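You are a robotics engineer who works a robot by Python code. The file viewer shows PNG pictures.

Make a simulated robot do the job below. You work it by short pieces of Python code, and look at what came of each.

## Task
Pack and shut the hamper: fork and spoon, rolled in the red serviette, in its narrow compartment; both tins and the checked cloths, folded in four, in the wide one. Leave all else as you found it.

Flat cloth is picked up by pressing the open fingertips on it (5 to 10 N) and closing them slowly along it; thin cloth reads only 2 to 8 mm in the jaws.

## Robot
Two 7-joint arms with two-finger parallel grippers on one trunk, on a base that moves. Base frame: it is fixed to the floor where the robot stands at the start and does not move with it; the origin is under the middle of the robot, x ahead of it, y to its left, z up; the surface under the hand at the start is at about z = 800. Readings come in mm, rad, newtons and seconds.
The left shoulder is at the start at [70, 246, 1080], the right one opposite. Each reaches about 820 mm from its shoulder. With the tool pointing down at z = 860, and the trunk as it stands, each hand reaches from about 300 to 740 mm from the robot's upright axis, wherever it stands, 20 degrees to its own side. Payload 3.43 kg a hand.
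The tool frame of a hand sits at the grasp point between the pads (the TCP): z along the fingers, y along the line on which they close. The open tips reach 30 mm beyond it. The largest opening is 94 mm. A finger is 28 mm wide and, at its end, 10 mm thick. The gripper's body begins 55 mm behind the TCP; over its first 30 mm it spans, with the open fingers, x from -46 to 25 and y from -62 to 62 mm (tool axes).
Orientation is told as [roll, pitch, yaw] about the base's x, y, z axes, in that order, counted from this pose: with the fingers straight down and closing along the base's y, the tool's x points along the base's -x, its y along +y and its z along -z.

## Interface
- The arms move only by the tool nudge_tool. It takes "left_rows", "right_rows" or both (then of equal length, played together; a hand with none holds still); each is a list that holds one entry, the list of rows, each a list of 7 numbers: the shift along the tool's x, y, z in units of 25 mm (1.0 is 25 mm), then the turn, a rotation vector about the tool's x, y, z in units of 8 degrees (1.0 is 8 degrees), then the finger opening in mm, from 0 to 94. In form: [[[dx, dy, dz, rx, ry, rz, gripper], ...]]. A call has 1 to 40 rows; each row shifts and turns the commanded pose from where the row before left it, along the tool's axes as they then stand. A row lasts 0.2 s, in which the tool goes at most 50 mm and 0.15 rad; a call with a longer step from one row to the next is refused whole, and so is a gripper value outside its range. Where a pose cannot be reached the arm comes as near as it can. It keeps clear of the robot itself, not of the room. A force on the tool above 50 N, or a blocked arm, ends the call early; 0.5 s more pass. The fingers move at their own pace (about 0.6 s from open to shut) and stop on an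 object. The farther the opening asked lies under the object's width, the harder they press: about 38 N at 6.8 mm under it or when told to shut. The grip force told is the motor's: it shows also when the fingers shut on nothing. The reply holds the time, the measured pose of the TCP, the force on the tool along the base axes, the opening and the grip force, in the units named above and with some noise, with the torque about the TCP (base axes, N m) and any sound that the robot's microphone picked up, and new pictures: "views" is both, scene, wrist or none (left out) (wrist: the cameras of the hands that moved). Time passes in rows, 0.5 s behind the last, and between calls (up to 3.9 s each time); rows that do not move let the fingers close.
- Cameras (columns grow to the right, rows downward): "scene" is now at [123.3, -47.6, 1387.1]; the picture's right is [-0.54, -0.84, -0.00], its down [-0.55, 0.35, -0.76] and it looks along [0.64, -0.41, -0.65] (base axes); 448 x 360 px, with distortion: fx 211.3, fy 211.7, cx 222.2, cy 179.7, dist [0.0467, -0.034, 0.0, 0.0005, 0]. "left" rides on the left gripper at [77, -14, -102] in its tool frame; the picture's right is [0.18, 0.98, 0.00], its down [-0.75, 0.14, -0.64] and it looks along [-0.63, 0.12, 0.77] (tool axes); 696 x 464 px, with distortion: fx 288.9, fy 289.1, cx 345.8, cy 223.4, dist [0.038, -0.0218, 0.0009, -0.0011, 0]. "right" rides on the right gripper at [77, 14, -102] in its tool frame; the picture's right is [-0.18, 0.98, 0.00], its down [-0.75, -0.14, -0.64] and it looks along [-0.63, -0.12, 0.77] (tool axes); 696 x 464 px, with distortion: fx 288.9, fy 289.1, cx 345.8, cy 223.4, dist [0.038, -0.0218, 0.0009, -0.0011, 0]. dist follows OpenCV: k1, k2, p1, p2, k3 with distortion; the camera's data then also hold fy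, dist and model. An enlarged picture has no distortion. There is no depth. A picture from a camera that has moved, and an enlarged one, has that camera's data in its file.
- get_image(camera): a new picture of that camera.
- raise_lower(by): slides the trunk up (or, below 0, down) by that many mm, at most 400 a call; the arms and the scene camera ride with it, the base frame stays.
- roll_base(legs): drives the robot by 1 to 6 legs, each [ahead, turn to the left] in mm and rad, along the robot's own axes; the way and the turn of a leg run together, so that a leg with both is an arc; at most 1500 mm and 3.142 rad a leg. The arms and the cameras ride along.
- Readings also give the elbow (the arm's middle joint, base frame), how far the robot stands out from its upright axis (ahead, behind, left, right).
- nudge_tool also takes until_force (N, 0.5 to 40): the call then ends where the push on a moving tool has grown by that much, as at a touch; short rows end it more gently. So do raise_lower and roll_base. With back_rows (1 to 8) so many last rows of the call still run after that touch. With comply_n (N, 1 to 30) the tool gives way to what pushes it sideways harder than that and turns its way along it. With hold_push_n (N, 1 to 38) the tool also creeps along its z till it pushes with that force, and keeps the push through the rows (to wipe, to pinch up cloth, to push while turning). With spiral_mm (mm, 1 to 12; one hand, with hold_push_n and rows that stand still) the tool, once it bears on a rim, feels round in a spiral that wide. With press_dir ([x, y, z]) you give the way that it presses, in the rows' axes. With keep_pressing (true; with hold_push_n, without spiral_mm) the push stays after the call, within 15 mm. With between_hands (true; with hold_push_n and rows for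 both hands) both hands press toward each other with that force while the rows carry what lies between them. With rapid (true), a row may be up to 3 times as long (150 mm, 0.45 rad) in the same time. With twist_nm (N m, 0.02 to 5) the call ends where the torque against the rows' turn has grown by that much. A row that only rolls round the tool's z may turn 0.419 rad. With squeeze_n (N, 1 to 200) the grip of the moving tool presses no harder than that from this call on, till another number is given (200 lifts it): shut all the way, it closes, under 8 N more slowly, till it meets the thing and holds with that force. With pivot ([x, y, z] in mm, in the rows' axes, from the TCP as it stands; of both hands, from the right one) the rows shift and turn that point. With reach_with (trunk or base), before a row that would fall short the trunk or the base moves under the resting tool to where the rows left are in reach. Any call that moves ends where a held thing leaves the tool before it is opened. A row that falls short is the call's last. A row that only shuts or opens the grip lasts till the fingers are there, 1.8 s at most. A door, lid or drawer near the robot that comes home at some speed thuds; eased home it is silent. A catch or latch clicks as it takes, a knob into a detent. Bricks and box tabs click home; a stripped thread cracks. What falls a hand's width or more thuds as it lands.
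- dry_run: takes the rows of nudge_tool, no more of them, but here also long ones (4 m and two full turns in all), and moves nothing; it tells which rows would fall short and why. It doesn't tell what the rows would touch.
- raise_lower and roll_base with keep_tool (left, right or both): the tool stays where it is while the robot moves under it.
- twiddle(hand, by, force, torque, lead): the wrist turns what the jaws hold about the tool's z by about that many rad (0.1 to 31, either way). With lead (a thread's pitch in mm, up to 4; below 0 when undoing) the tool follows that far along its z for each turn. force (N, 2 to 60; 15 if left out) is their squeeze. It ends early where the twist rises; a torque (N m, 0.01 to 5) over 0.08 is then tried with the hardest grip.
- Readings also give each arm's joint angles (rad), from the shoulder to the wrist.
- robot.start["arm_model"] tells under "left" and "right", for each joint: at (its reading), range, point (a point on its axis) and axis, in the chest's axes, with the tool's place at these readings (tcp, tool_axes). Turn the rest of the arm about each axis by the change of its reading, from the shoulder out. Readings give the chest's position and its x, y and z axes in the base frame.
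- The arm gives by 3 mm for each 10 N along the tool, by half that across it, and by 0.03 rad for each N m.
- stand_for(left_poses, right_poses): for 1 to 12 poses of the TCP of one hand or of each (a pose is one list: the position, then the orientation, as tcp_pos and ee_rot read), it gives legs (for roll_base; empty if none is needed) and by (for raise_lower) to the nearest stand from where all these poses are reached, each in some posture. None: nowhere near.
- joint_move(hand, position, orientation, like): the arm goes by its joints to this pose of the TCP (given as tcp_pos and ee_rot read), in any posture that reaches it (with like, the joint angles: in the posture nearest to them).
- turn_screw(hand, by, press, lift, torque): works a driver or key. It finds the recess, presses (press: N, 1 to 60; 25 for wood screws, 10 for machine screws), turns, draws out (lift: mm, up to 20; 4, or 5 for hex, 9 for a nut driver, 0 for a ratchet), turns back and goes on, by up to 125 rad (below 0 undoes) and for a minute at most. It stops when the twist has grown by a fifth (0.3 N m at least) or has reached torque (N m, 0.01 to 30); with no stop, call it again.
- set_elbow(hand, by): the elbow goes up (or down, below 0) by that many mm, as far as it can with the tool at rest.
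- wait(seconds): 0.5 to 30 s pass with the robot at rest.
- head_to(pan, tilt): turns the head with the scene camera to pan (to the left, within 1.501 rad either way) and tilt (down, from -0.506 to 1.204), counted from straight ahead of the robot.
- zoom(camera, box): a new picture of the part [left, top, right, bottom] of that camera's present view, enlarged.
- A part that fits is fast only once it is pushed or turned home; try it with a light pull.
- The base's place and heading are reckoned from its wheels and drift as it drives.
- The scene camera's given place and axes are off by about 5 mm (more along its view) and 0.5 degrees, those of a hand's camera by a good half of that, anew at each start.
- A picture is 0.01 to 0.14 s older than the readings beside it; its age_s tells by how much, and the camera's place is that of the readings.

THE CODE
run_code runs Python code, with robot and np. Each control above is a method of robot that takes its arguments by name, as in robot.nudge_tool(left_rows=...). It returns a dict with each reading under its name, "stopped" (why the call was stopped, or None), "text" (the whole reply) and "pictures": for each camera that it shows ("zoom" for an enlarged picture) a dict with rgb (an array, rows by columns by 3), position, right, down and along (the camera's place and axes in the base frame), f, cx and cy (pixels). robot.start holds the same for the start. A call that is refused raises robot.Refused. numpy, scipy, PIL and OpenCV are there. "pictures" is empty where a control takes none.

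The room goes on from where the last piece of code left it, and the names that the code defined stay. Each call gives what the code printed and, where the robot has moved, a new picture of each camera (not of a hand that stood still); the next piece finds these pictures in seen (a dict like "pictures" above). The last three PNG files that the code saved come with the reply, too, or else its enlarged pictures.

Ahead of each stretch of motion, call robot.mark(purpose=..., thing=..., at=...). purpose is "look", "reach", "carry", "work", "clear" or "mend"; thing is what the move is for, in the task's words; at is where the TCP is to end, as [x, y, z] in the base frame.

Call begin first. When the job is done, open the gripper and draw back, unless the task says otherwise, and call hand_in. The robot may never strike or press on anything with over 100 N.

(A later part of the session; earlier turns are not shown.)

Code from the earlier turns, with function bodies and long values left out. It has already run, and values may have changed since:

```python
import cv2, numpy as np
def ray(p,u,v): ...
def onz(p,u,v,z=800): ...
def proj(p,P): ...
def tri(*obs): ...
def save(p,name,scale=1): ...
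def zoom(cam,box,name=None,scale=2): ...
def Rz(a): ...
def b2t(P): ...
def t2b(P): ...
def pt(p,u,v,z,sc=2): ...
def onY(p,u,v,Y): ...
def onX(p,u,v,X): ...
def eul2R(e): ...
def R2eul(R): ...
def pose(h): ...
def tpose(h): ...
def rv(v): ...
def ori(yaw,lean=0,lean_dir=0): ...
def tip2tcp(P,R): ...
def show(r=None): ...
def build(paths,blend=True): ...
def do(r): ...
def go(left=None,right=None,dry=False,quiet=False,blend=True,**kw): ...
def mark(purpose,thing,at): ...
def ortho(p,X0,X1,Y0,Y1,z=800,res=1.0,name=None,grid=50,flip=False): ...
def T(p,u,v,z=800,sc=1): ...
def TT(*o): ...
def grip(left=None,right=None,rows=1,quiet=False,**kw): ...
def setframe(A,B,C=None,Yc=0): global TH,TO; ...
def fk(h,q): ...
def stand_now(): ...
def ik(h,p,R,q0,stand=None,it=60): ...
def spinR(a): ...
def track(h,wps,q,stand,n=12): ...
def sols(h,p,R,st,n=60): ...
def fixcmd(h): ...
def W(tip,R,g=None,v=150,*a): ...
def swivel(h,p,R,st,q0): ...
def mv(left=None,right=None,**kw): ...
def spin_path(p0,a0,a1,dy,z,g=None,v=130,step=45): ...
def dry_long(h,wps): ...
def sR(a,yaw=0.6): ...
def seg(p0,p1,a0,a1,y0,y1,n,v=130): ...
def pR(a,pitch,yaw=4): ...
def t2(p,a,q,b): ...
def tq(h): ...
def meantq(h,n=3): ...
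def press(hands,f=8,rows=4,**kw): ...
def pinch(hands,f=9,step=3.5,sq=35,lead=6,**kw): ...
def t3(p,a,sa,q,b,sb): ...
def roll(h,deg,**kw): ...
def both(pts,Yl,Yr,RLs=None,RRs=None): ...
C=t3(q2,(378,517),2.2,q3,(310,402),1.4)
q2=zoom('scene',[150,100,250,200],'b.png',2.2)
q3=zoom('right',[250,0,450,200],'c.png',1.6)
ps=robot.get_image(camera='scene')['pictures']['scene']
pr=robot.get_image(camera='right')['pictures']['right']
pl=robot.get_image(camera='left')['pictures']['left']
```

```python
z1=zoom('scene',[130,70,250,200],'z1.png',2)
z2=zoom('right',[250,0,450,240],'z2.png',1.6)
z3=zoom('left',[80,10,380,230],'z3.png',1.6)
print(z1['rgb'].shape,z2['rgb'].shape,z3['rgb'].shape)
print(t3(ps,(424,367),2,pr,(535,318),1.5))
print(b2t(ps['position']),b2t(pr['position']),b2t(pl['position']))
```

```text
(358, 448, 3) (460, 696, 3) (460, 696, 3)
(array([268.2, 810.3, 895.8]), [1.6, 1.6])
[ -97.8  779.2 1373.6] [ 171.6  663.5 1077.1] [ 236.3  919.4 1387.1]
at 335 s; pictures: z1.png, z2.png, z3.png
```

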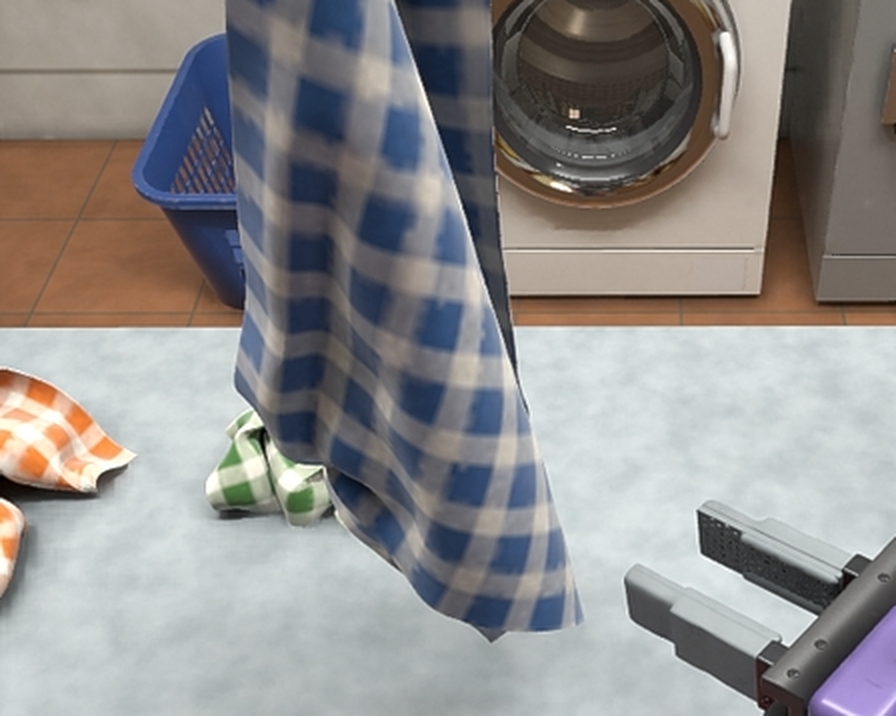

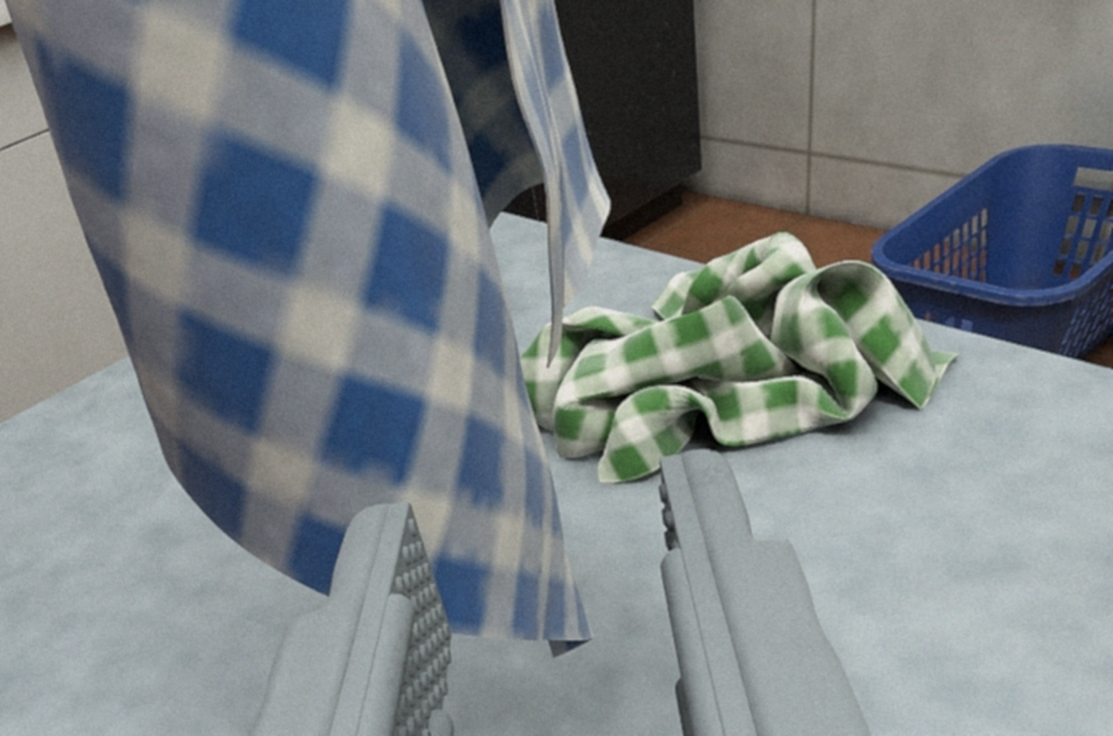

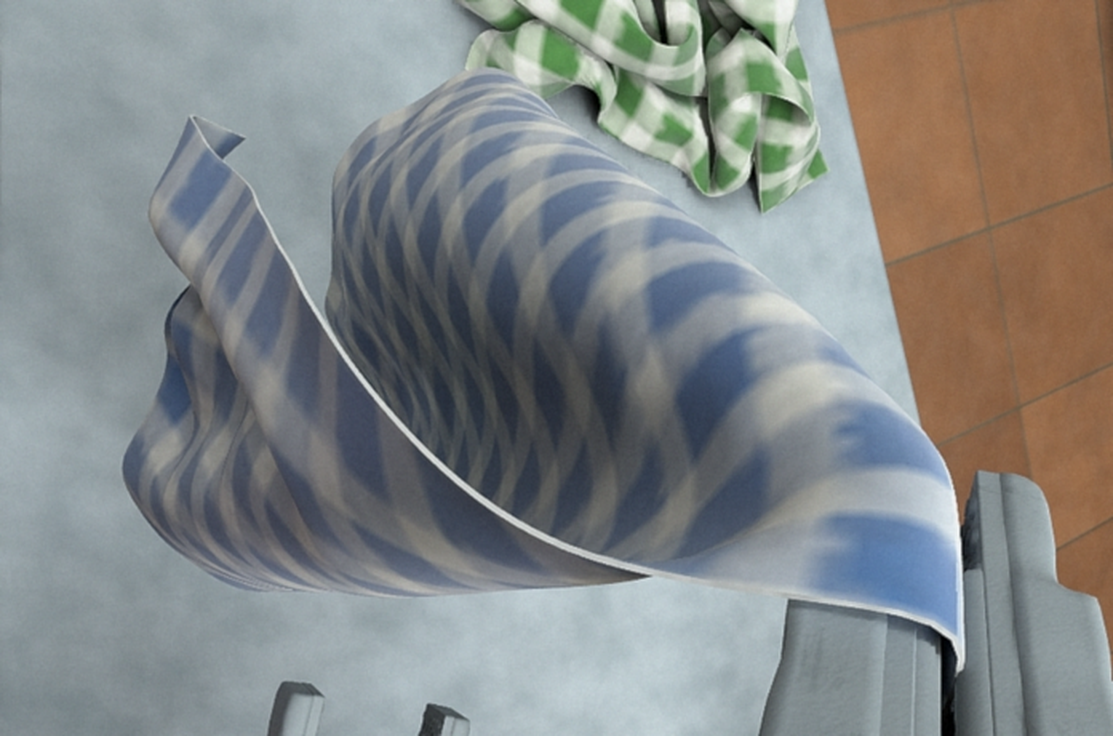

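```python
print('lobe',t3(z1,(582,622),2,z2,(590,638),1.6))
print('diag',t3(z1,(493,642),2,z2,(553,657),1.6))
print('A',t3(z1,(234,383),2,z3,(195,118),1.6))
def ray_t(p,u,v):
    a=T(p,u,v,z=800); o=b2t(p['position']); d=np.array(a)-o; return o,d/np.linalg.norm(d)
o,d=ray_t(z2,548/1.6,368/1.6)
for s in range(150,330,20):
    P=o+d*s; print(s,P,proj(z1,t2b(P))*2,proj(z3,t2b(P))*1.6, np.linalg.norm(P-np.array([293,854,1291])))
for uv in [(502,0),(520,100),(545,190)]:
    o,d=ray_t(z2,uv[0]/1.6,uv[1]/1.6); print(uv)
    for s in range(170,290,20):
        P=o+d*s; print(s,P,proj(z1,t2b(P))*2)
```

```text
lobe (array([267.3, 803.7, 902.4]), [3.5, 3.5])
diag (array([288.1, 854. , 849.4]), [1.1, 1.1])
A (array([ 267.1,  944.5, 1054.1]), [4.7, 4.7])
150 [ 249.1  770.2 1005.7] [[650.5 501.3]] [[436.5 692. ]] 300.5993111348183
170 [259.4 784.4 996.1] [[617.6 498.9]] [[439.9 640.1]] 304.80032492396055
190 [269.8 798.7 986.6] [[586.4 496.7]] [[443.2 589.2]] 310.2362491598563
210 [280.1 812.9 977.1] [[556.8 494.6]] [[446.4 539.3]] 316.843530014108
230 [290.5 827.1 967.6] [[528.7 492.5]] [[449.6 490.4]] 324.55063507999114
250 [300.8 841.4 958. ] [[501.9 490.6]] [[452.7 442.5]] 333.28127302602843
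270 [311.1 855.6 948.5] [[476.4 488.8]] [[455.8 395.5]] 342.9572847584297
290 [321.5 869.8 939. ] [[452.1 487. ]] [[458.8 349.4]] 353.50104863762306
310 [331.8 884.  929.5] [[428.9 485.4]] [[461.7 304.2]] 364.8373385591499
(502, 0)
170 [ 273.1  796.4 1046.4] [[588.4 390.9]]
190 [ 285.   812.  1042.8] [[552.2 378.3]]
210 [ 297.   827.6 1039.2] [[517.6 366.2]]
230 [ 308.9  843.3 1035.6] [[484.3 354.6]]
250 [ 320.8  858.9 1032. ] [[452.3 343.4]]
270 [ 332.8  874.5 1028.3] [[421.6 332.7]]
(520, 100)
170 [ 271.4  794.2 1033.8] [[594.3 416.4]]
190 [ 283.1  809.5 1028.7] [[559.4 406.4]]
210 [ 294.8  824.9 1023.6] [[526.1 396.9]]
230 [ 306.6  840.3 1018.6] [[494.2 387.7]]
250 [ 318.3  855.6 1013.5] [[463.6 378.9]]
270 [ 330.1  871.  1008.4] [[434.2 370.5]]
(545, 190)
170 [ 270.2  790.3 1021.3] [[603.9 440.1]]
190 [ 281.8  805.2 1014.8] [[570.6 432.4]]
210 [ 293.4  820.1 1008.2] [[538.9 425.1]]
230 [ 305.   835.  1001.6] [[508.6 418.2]]
250 [316.6 849.9 995.1] [[479.6 411.5]]
270 [328.2 864.8 988.5] [[451.9 405.2]]
at 335 s; pictures: none, as the robot has not moved
```

```python
RR=ori(-112,84,68)
mark('reach','blue checked cloth (second corner)',[312,843,983])
r=mv(right=[W([290,789,986],RR,30,120)])
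z4=zoom('right',[250,0,450,240],'z4.png',1.6)
z5=zoom('scene',[150,100,270,200],'z5.png',2)
```

```text
left tcp [ 293.   854.2 1291.6] tip [ 311.8  857.7 1268.5] z [ 63.  12. -77.] x [23. 92. 33.] w 6.1 gf 35.7 F [-1.7  0.6  2.5] q [2.4, 0.35, 1.57, 1.36, -0.76, -2.16, -0.21] elb [  33.8 1099.2 1289. ]
right tcp [280.3 760.1 988.5] tip [291.6 787.7 985.2] z [ 38.  92. -11.] x [ 4. 10. 99.] w 30.0 gf 0.0 F [-1.4  4.9  2.7] q [1.07, 0.97, 1.9, 2.06, -1.07, -0.25, 2.48] elb [  16.2  311.  1000. ]
base [-221.4  777.9] 359.9 chest z 1081.8 t 336.5
>> right joints allow a turn about the tool's z of: [2.618, -5.76]
at 337 s; pictures: scene, right, z4.png, z5.png
```

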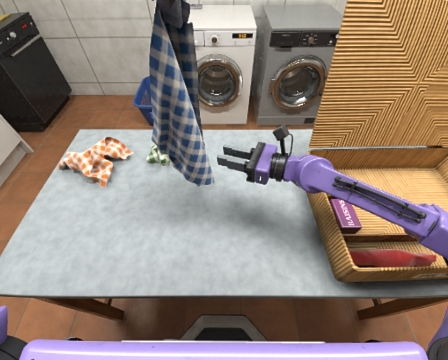

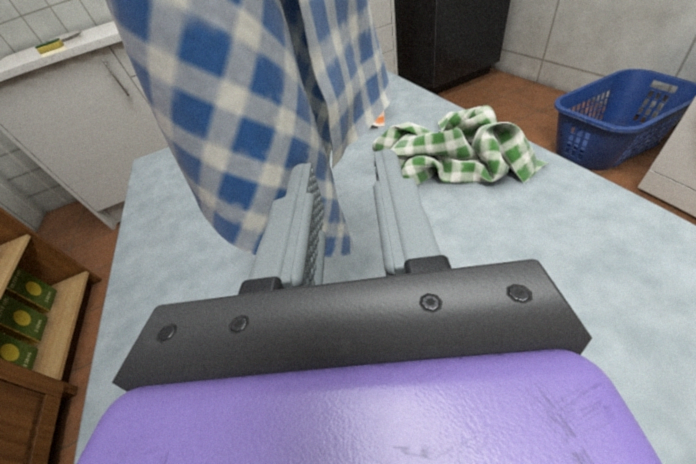

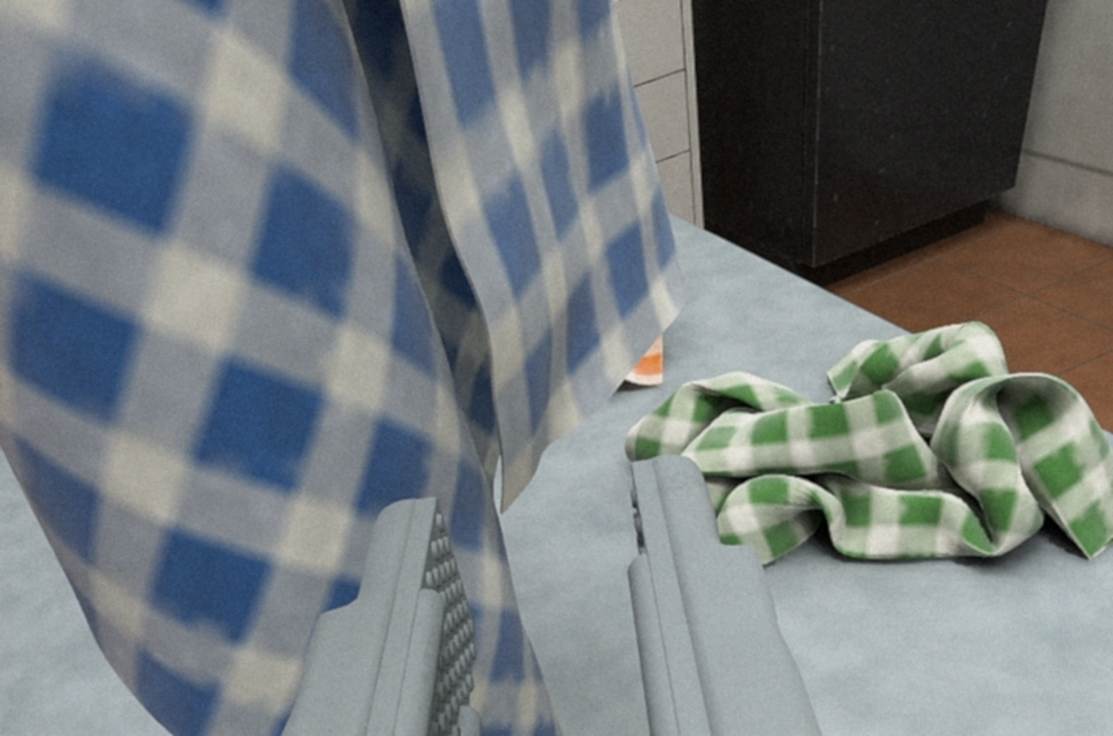

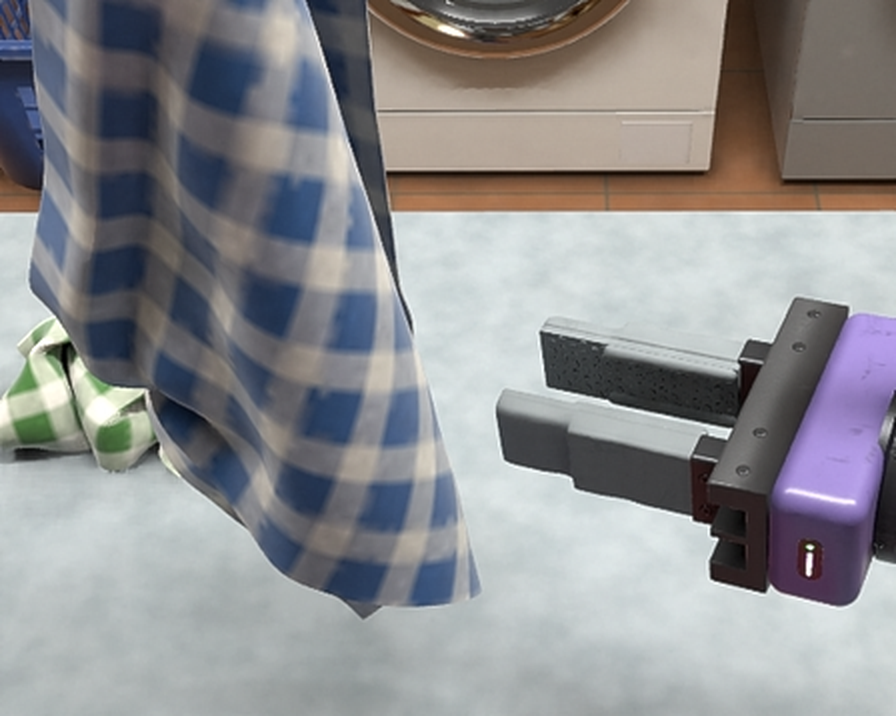

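```python
Cc,e=t3(z2,(548,368),1.6,z4,(503,513),1.6); print(Cc,e)
print('edge pt',t3(z2,(570,303),1.6,z4,(545,447),1.6), t3(z2,(608,205),1.6,z4,(680,312),1.6))
p,R=tpose('right'); tip=p+30*R[:,2]
print('C in tool from tip',R.T@(Cc-tip))
# projected finger sweeps
for dz in (0,20,40,60):
    for y in (-15,15):
        print(dz,y,[tuple(np.round(proj(z4,t2b(tip+R@np.array([x,y,dz])))[0]*1.6)) for x in (-14,14)])
# hem and lobe silhouette in the tool frame, at depths
for name,uv in [('hem',(490,340)),('hem',(440,190)),('lobe',(490,480)),('lobe',(450,380)),('lobe',(520,620))]:
    o,d=ray_t(z4,uv[0]/1.6,uv[1]/1.6)
    print(name,uv,[tuple(np.round(R.T@(o+d*s-tip))) for s in (170,185,200,215)])
```

```text
[297.3 836.2 960.8] [0.6, 0.6]
edge pt (array([311.6, 840.8, 970.1]), [0.9, 0.9]) (array([375.4, 893.9, 961. ]), [0.8, 0.8])
C in tool from tip [-19.1 -13.   49.4]
0 -15 [(np.float64(475.0), np.float64(622.0)), (np.float64(435.0), np.float64(484.0))]
0 15 [(np.float64(640.0), np.float64(597.0)), (np.float64(619.0), np.float64(452.0))]
20 -15 [(np.float64(481.0), np.float64(563.0)), (np.float64(445.0), np.float64(432.0))]
20 15 [(np.float64(632.0), np.float64(539.0)), (np.float64(612.0), np.float64(401.0))]
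40 -15 [(np.float64(486.0), np.float64(513.0)), (np.float64(454.0), np.float64(388.0))]
40 15 [(np.float64(625.0), np.float64(490.0)), (np.float64(606.0), np.float64(360.0))]
60 -15 [(np.float64(491.0), np.float64(470.0)), (np.float64(461.0), np.float64(351.0))]
60 15 [(np.float64(619.0), np.float64(448.0)), (np.float64(601.0), np.float64(325.0))]
hem (490, 340) [(np.float64(25.0), np.float64(-5.0), np.float64(29.0)), (np.float64(21.0), np.float64(-6.0), np.float64(43.0)), (np.float64(16.0), np.float64(-8.0), np.float64(57.0)), (np.float64(12.0), np.float64(-10.0), np.float64(71.0))]
hem (440, 190) [(np.float64(49.0), np.float64(-8.0), np.float64(34.0)), (np.float64(46.0), np.float64(-10.0), np.float64(49.0)), (np.float64(44.0), np.float64(-12.0), np.float64(64.0)), (np.float64(41.0), np.float64(-14.0), np.float64(78.0))]
lobe (490, 480) [(np.float64(4.0), np.float64(-9.0), np.float64(19.0)), (np.float64(-3.0), np.float64(-11.0), np.float64(33.0)), (np.float64(-9.0), np.float64(-13.0), np.float64(46.0)), (np.float64(-16.0), np.float64(-16.0), np.float64(59.0))]
lobe (450, 380) [(np.float64(21.0), np.float64(-13.0), np.float64(26.0)), (np.float64(16.0), np.float64(-15.0), np.float64(40.0)), (np.float64(11.0), np.float64(-18.0), np.float64(54.0)), (np.float64(6.0), np.float64(-20.0), np.float64(68.0))]
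lobe (520, 620) [(np.float64(-19.0), np.float64(-8.0), np.float64(6.0)), (np.float64(-28.0), np.float64(-10.0), np.float64(18.0)), (np.float64(-36.0), np.float64(-12.0), np.float64(30.0)), (np.float64(-45.0), np.float64(-14.0), np.float64(42.0))]
at 337 s; pictures: none, as the robot has not moved
```

```python
tip0=tip.copy(); R0=R.copy()
r=mv(right=[W(tip0+R0@np.array([-3,15,22]),RR,32,80),W(tip0+R0@np.array([-3,13,42]),RR,32,60),W(tip0+R0@np.array([-3,-2,47]),RR,32,40)])
z4=zoom('right',[250,0,450,240],'z4.png',1.6)
z5=zoom('scene',[150,100,270,200],'z5.png',2)
```

```text
left tcp [ 293.3  854.3 1291.4] tip [ 312.2  857.8 1268.3] z [ 63.  12. -77.] x [23. 92. 33.] w 6.1 gf 36.1 F [-1.2  0.6  2.8] q [2.39, 0.35, 1.57, 1.36, -0.76, -2.16, -0.21] elb [  33.8 1099.2 1288. ]
right tcp [298.3 802.5 979.4] tip [309.5 830.2 976.2] z [ 38.  92. -11.] x [ 4. 10. 99.] w 33.1 gf 0.1 F [-1.1  4.9  2.9] q [1.22, 0.83, 1.72, 1.95, -1.16, -0.14, 2.55] elb [  53.   340.7 1011. ]
base [-221.4  777.9] 359.9 chest z 1081.8 t 338.5
>> right joints allow a turn about the tool's z of: [2.793, -5.76]
at 339 s; pictures: scene, right, z4.png, z5.png
```

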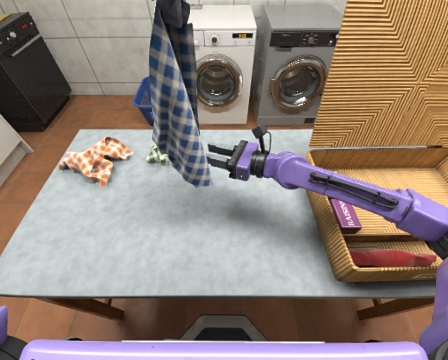

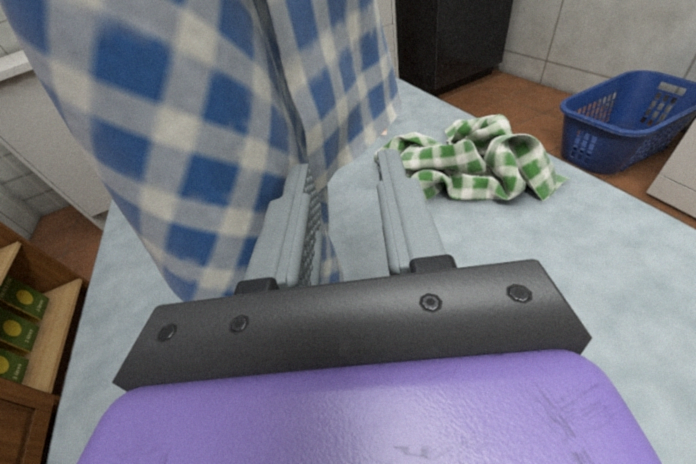

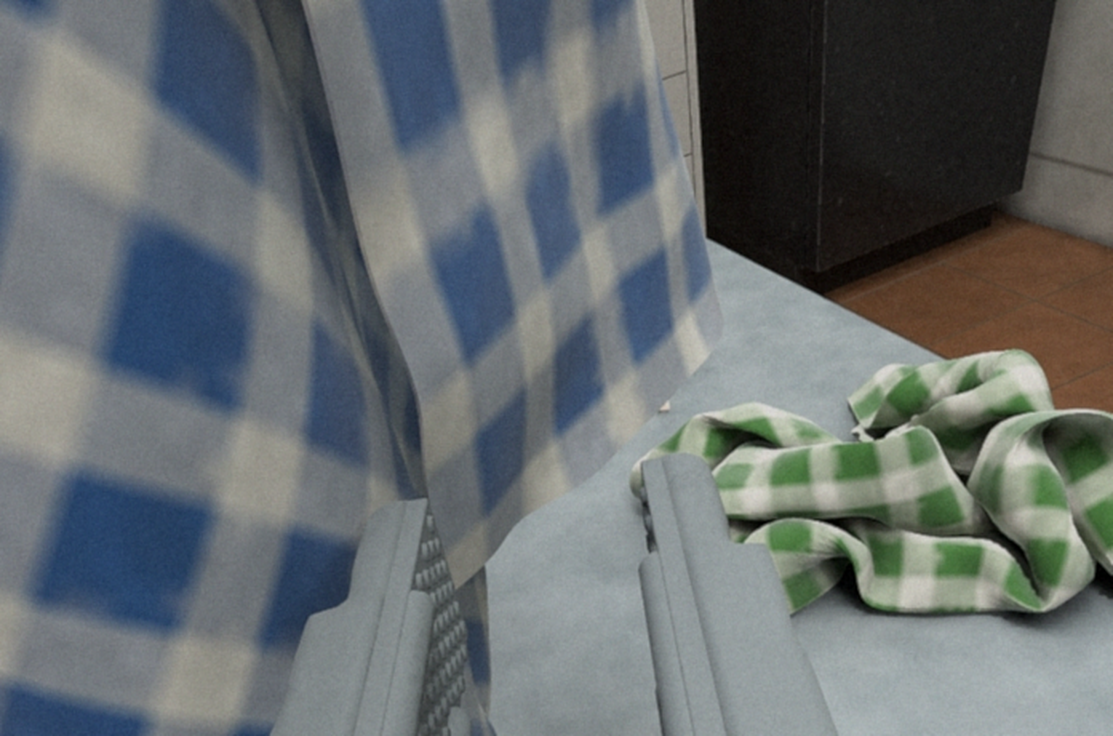

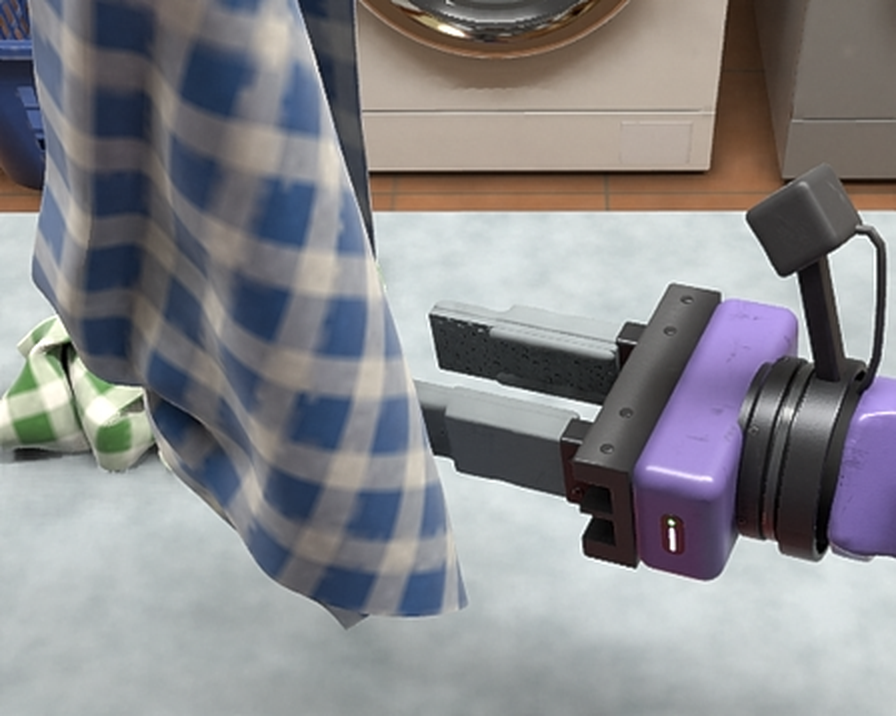

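```python
p,R=tpose('right'); tip=p+30*R[:,2]
pr=robot.get_image(camera='right')['pictures']['right']
for uv in [(305,10),(365,280),(418,400),(425,490)]:
    o,d=ray_t(z4,uv[0]/1.6,uv[1]/1.6); print(uv)
    for s in range(130,220,15):
        P=o+d*s; print('  ',s,np.round(R.T@(P-tip)),np.round(proj(z5,t2b(P))[0]*2))
z6=zoom('right',[285,120,365,230],'z6.png',1.4)
z7=zoom('left',[80,100,300,290],'z7.png',1.4)
```

```text
(305, 10)
   130 [ 76. -13.  -5.] [362. 227.]
   145 [ 76. -16.  10.] [318. 226.]
   160 [ 76. -19.  24.] [275. 225.]
   175 [ 76. -23.  39.] [232. 224.]
   190 [ 75. -26.  53.] [190. 223.]
   205 [ 75. -29.  68.] [149. 223.]
(365, 280)
   130 [ 48. -14.  -9.] [385. 299.]
   145 [ 45. -18.   5.] [346. 306.]
   160 [ 41. -21.  19.] [307. 312.]
   175 [ 38. -24.  34.] [269. 319.]
   190 [ 34. -28.  48.] [232. 325.]
   205 [ 31. -31.  62.] [196. 331.]
(418, 400)
   130 [ 33. -11. -13.] [407. 330.]
   145 [ 28. -14.   1.] [371. 340.]
   160 [ 22. -17.  15.] [335. 349.]
   175 [ 17. -20.  28.] [301. 358.]
   190 [ 12. -23.  42.] [267. 367.]
   205 [  7. -26.  56.] [235. 376.]
(425, 490)
   130 [ 22. -13. -18.] [423. 359.]
   145 [ 15. -16.  -5.] [389. 372.]
   160 [  9. -19.   8.] [356. 384.]
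   175 [  3. -22.  21.] [323. 396.]
   190 [ -4. -25.  35.] [292. 407.]
   205 [-10. -28.  48.] [261. 419.]
at 339 s; pictures: z6.png, z7.png
```

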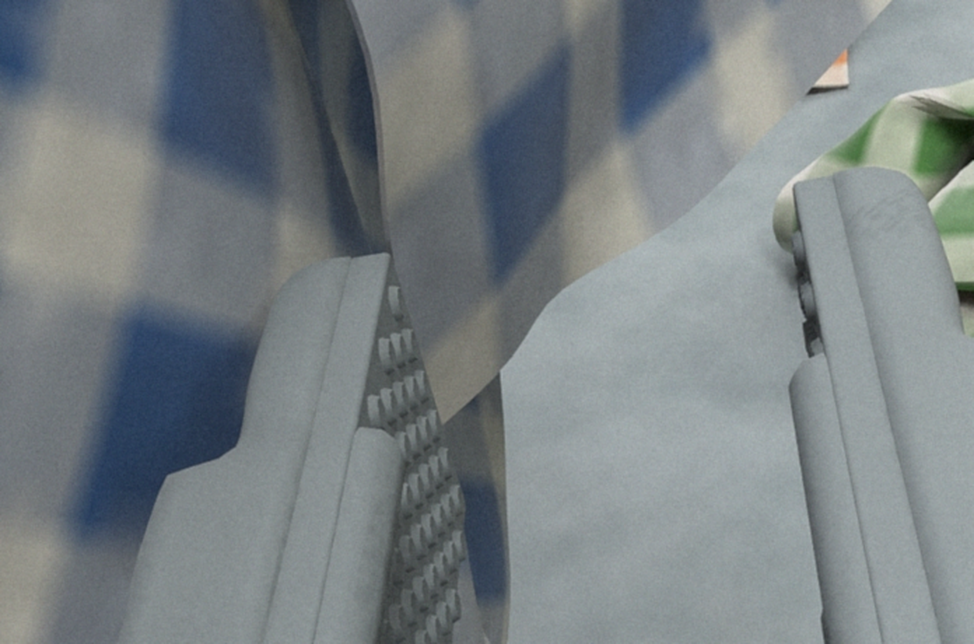

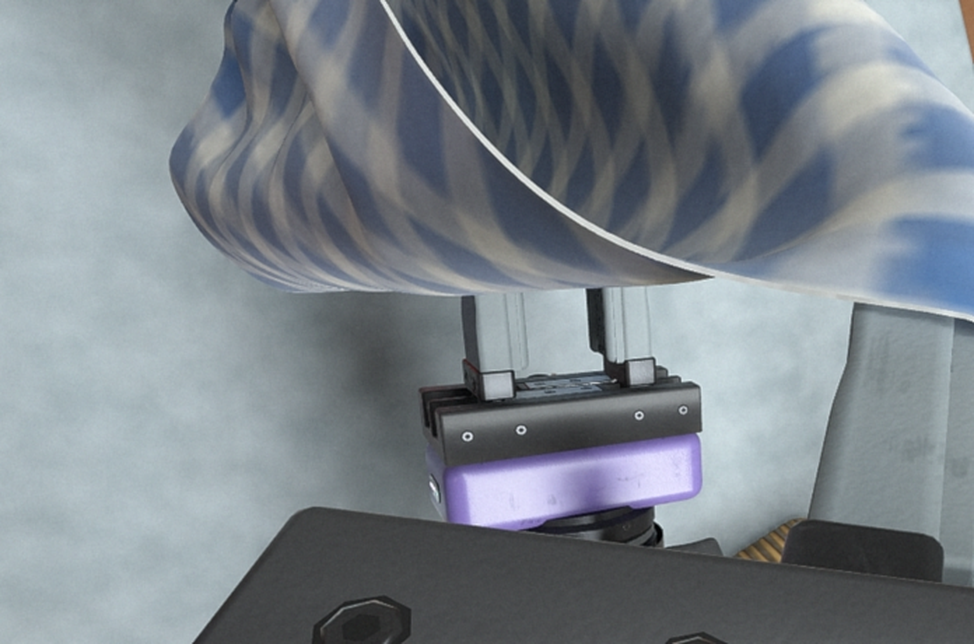

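```python
tip0=tip.copy(); R0=R.copy()
r=mv(right=[W(tip0+R0@np.array([0,0,-8]),RR,32,40),W(tip0+R0@np.array([0,-3,-7]),RR,52,30,0.6),W(tip0+R0@np.array([0,-3,6]),RR,52,40)])
z4=zoom('right',[230,60,450,260],'z4.png',1.6)
z5=zoom('scene',[150,100,270,200],'z5.png',2)
```

```text
left tcp [ 293.4  854.5 1291.4] tip [ 312.2  858.  1268.3] z [ 63.  12. -77.] x [23. 92. 33.] w 6.1 gf 36.4 F [-1.4  0.4  2.5] q [2.39, 0.35, 1.57, 1.37, -0.76, -2.16, -0.21] elb [  33.8 1099.2 1289. ]
right tcp [299.6 808.2 977.6] tip [310.8 835.9 974.4] z [ 37.  92. -11.] x [ 5. 10. 99.] w 52.8 gf 0.0 F [-0.9  4.9  2.5] q [1.21, 0.81, 1.74, 1.94, -1.23, -0.14, 2.61] elb [  55.3  345.1 1008. ]
base [-221.4  777.9] 359.9 chest z 1082.0 t 340.9
>> right joints allow a turn about the tool's z of: [2.793, -5.76]
at 342 s; pictures: scene, right, z4.png, z5.png
```

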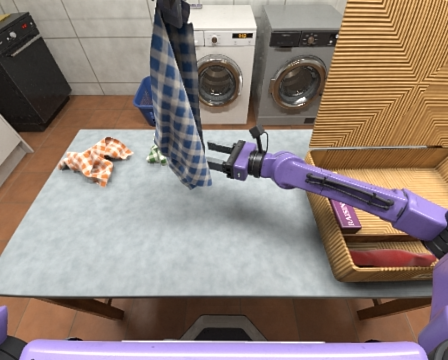

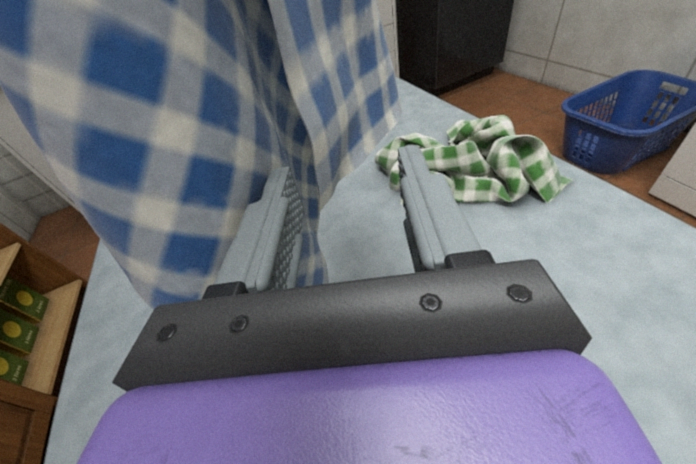

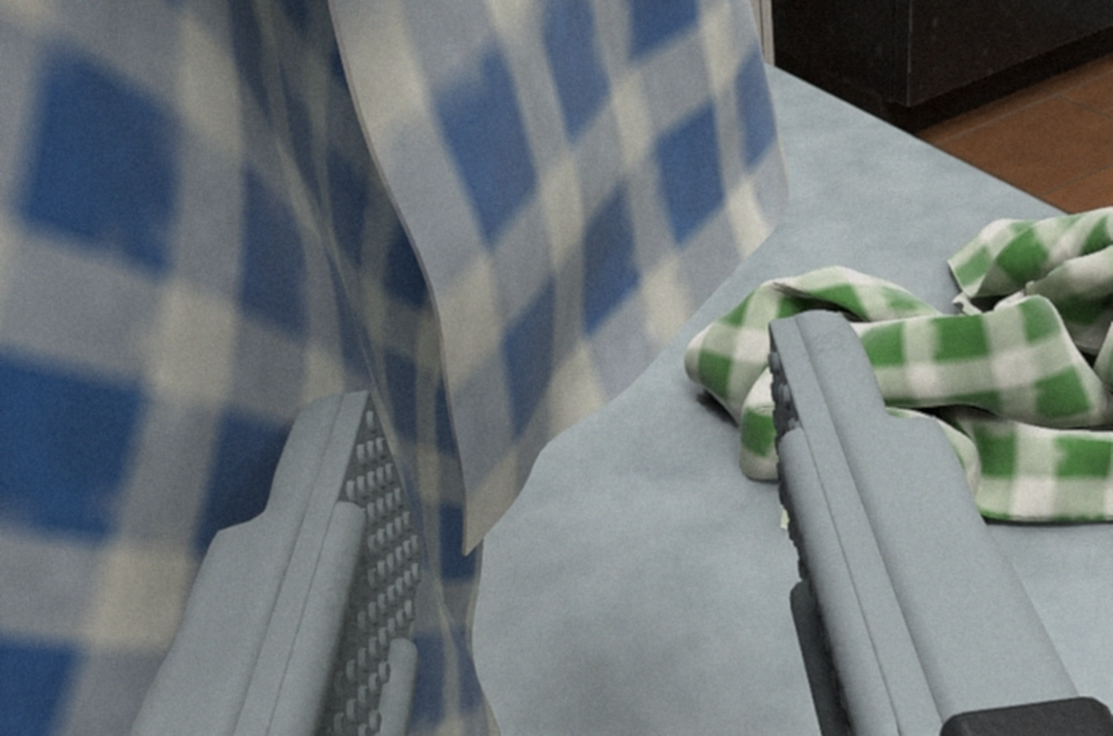

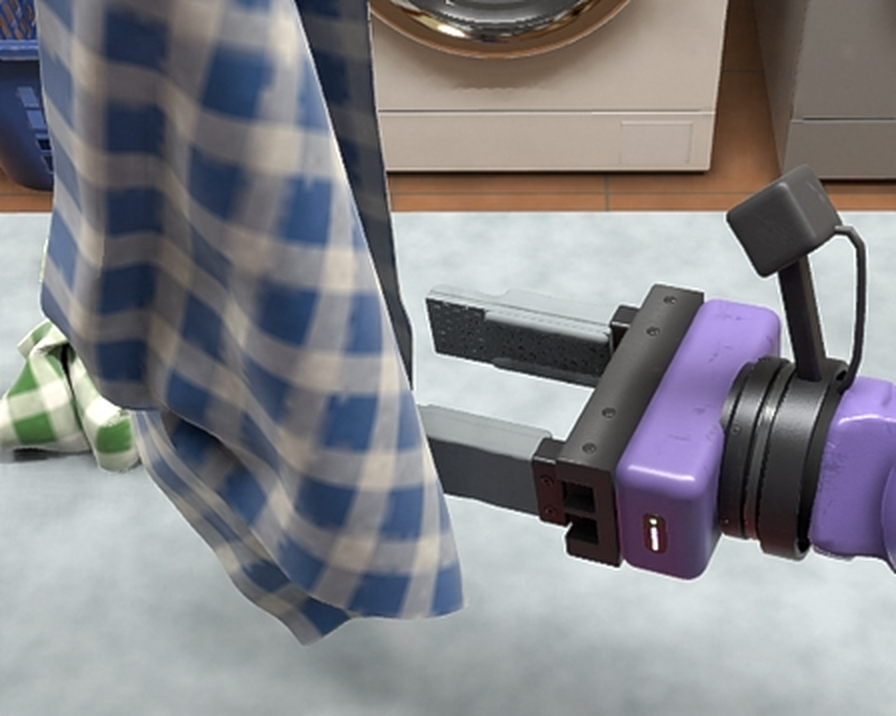

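```python
p,R=tpose('right'); tip=p+30*R[:,2]
P,e=t3(z4,(432,290),1.6,z5,(410,322),2); print(R.T@(P-tip),e)
for uv in [(465,555),(455,430),(545,445)]:
    o,d=ray_t(z4,uv[0]/1.6,uv[1]/1.6); print(uv)
    for s in range(130,200,10):
        P=o+d*s; print('  ',s,np.round(R.T@(P-tip)),np.round(proj(z5,t2b(P))[0]*2),P)
```

```text
[ 34.3  -8.7 -20.1] [2.0, 2.0]
(465, 555)
   130 [  3. -13. -30.] [444. 407.] [287.9 813.8 980.7]
   140 [ -3. -15. -22.] [424. 418.] [288.6 821.3 974.1]
   150 [ -8. -17. -14.] [405. 429.] [289.3 828.8 967.5]
   160 [-14. -19.  -6.] [386. 440.] [290.  836.3 960.9]
   170 [-20. -22.   2.] [367. 451.] [290.7 843.9 954.4]
   180 [-26. -24.  10.] [349. 461.] [291.4 851.4 947.8]
   190 [-32. -26.  18.] [331. 471.] [292.1 858.9 941.2]
(455, 430)
   130 [ 15. -12. -21.] [419. 374.] [292.8 822.2 992.1]
   140 [ 11. -14. -13.] [398. 384.] [293.8 830.4 986.4]
   150 [  6. -16.  -4.] [377. 393.] [294.9 838.5 980.7]
   160 [  1. -18.   4.] [356. 402.] [296.  846.7 975. ]
   170 [ -4. -20.  13.] [335. 410.] [297.  854.8 969.3]
   180 [ -9. -22.  21.] [315. 419.] [298.1 863.  963.6]
   190 [-14. -24.  30.] [296. 427.] [299.2 871.1 957.9]
(545, 445)
   130 [ 12.  -1. -22.] [434. 364.] [301.9 817.7 988.2]
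   140 [  6.  -3. -13.] [413. 373.] [303.7 825.5 982.2]
   150 [ 1. -4. -5.] [394. 381.] [305.4 833.4 976.2]
   160 [-4. -5.  4.] [374. 389.] [307.2 841.2 970.2]
   170 [-9. -7. 12.] [355. 397.] [309.  849.  964.2]
   180 [-14.  -8.  21.] [336. 405.] [310.8 856.8 958.2]
   190 [-19.  -9.  29.] [318. 412.] [312.5 864.6 952.2]
at 342 s; pictures: none, as the robot has not moved
```

```python
tip0=tip.copy(); R0=R.copy()
r=mv(right=[W(tip0+R0@np.array([4,-9,10]),RR,32,30)],quiet=True)
r=grip(right=0,squeeze_n=35)
z4=zoom('right',[230,60,450,260],'z4.png',1.6)
z5=zoom('scene',[150,100,270,200],'z5.png',2)
```

```text
left tcp [ 293.3  854.3 1291.4] tip [ 312.2  857.8 1268.3] z [ 63.  12. -77.] x [23. 92. 33.] w 6.1 gf 35.9 F [-1.3  0.4  2.7] q [2.39, 0.36, 1.57, 1.37, -0.76, -2.16, -0.21] elb [  33.8 1099.2 1289. ]
right tcp [297.2 820.4 979.1] tip [308.5 848.  975.8] z [ 38.  92. -11.] x [ 5. 10. 99.] w 1.5 gf 38.5 F [-0.6  5.   3. ] q [1.34, 0.78, 1.58, 1.93, -1.23, -0.04, 2.62] elb [  68.   351.2 1032.1]
base [-221.4  777.9] 359.9 chest z 1082.3 t 344.5
>> left_mean force: [0.97, -0.92, 2.58]
>> right_mean force: [-1.23, -4.72, 2.75]
>> right joints allow a turn about the tool's z of: [2.967, -5.934]
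at 346 s; pictures: scene, right, z4.png, z5.png
```

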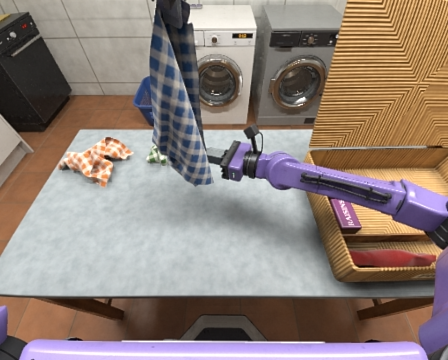

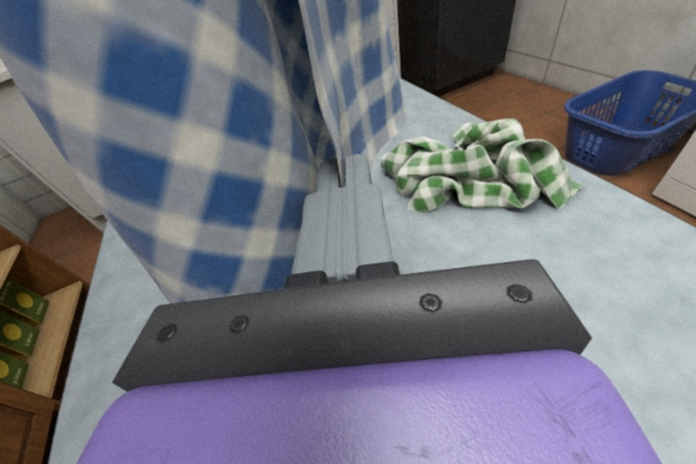

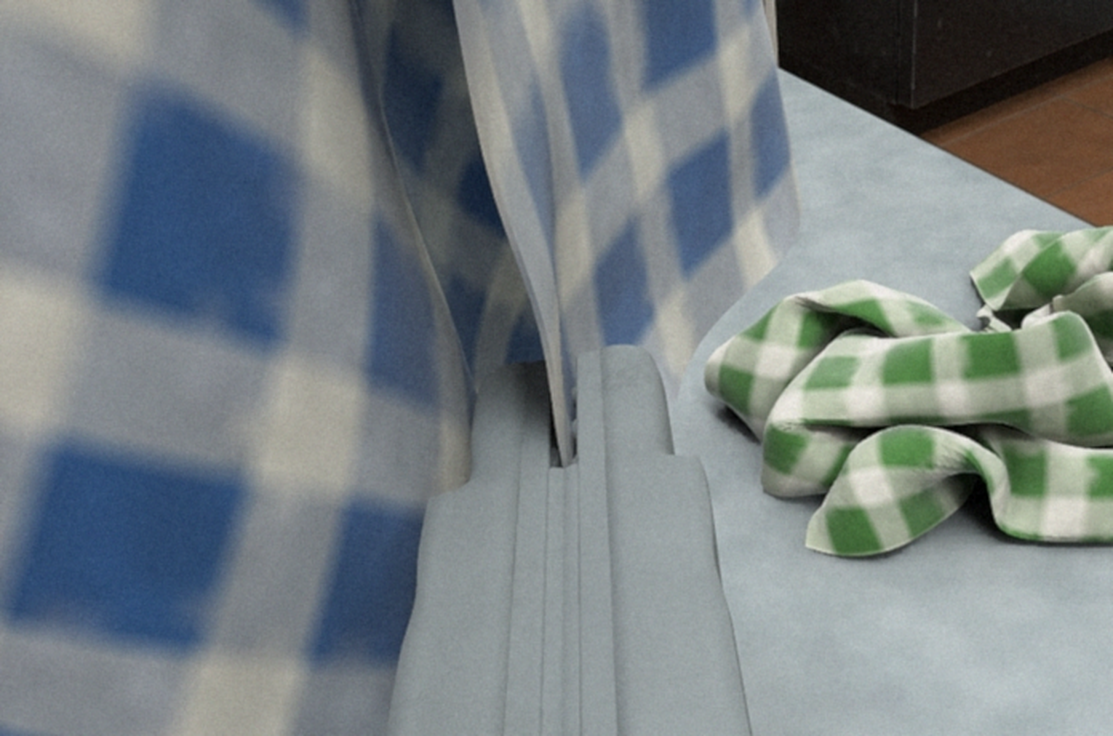

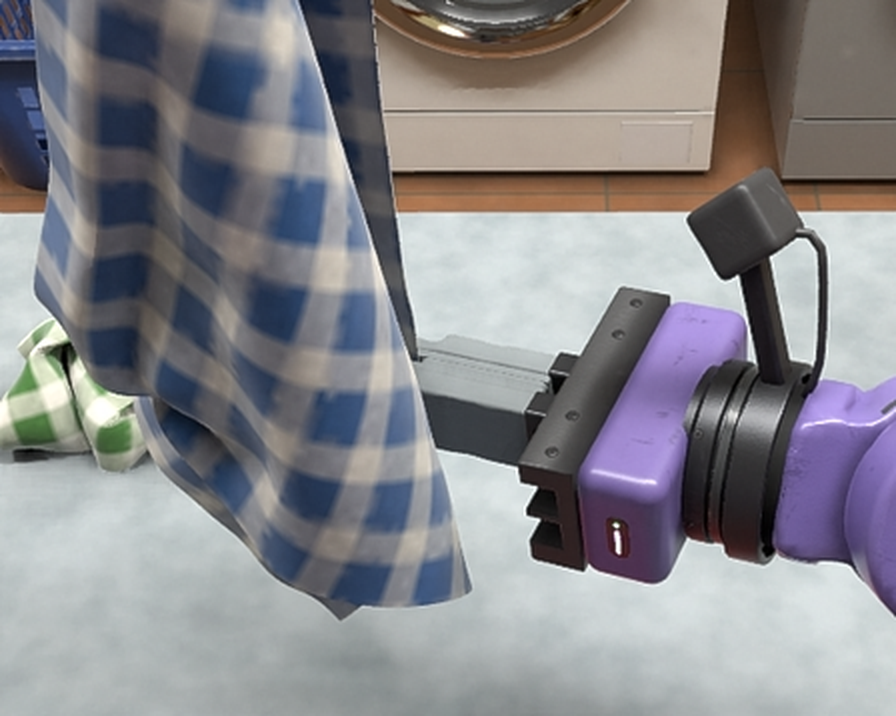

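```python
RL=ori(-90,55,-90); RR=ori(-90,0,0)
mark('work','blue checked cloth (spread it)',[230,640,1168])
L=[W([275,890,1235],ori(-100,35,-40),None,150),W([230,915,1180],RL,None,150)]
Rr=[W([275,735,1040],ori(-100,45,70),None,150),W([230,640,1168],RR,None,150)]
d=go(left=L,right=Rr,dry=True)
# check later poses for the left arm
```

```text
dry 13 rows: ['every row is in reach']
at 346 s; pictures: scene
```

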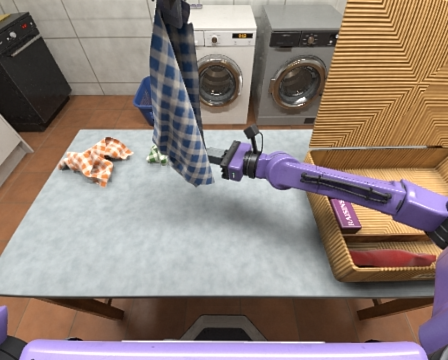

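```python
dry_long('left',L+[W([185,915,1115],RL),W([222,915,1078],RL),W([380,915,930],ori(-120,50,-90)),W([320,915,890],ori(-150,50,-90)),W([255,915,848],ori(-175,48,-90)),W([205,915,815],ori(-180,48,-90))])
dry_long('right',Rr+[W([185,640,1105],RR),W([222,640,1068],RR),W([380,640,925],RR),W([320,640,890],ori(-90,20,0)),W([255,640,848],ori(-90,35,0)),W([215,640,815],ori(-90,45,0))])
r=mv(left=L,right=Rr)
z5=zoom('scene',[100,0,330,250],'z5.png',2.2)
```

```text
['every row is in reach']
["right hand would fall short: row 7, 8 (row 7: the arm would meet the robot's body; short by 27.0 mm and 0.087 rad; another posture of the arm reaches the last pose; with reach_with the robot looks for a place from which the rows are in reach)"]
left tcp [ 231.7  937.6 1196.8] tip [ 231.6  913.1 1179.5] z [ -0. -82. -58.] x [ -0.  58. -82.] w 6.5 gf 35.9 F [-0.4  2.6  0.8] q [1.94, 1.07, 1.76, 1.72, -0.14, -1.62, -0.27] elb [  -6.8 1265.9 1146. ]
right tcp [ 232.7  639.2 1197.7] tip [ 232.6  639.2 1167.7] z [  -0.    0. -100.] x [  0. 100.  -0.] w 1.5 gf 38.1 F [ 0.1  0.6 -0.5] q [2.73, 0.42, 0.87, 1.46, 0.12, -2.08, 3.0] elb [ -26.6  435.7 1324. ]
base [-221.4  777.9] 359.9 chest z 1081.4 t 349.5
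>> left joints allow a turn about the tool's z of: [3.142, -4.014]
>> right joints allow a turn about the tool's z of: [0.349, -6.283]
at 350 s; pictures: scene, right, left, z5.png
```

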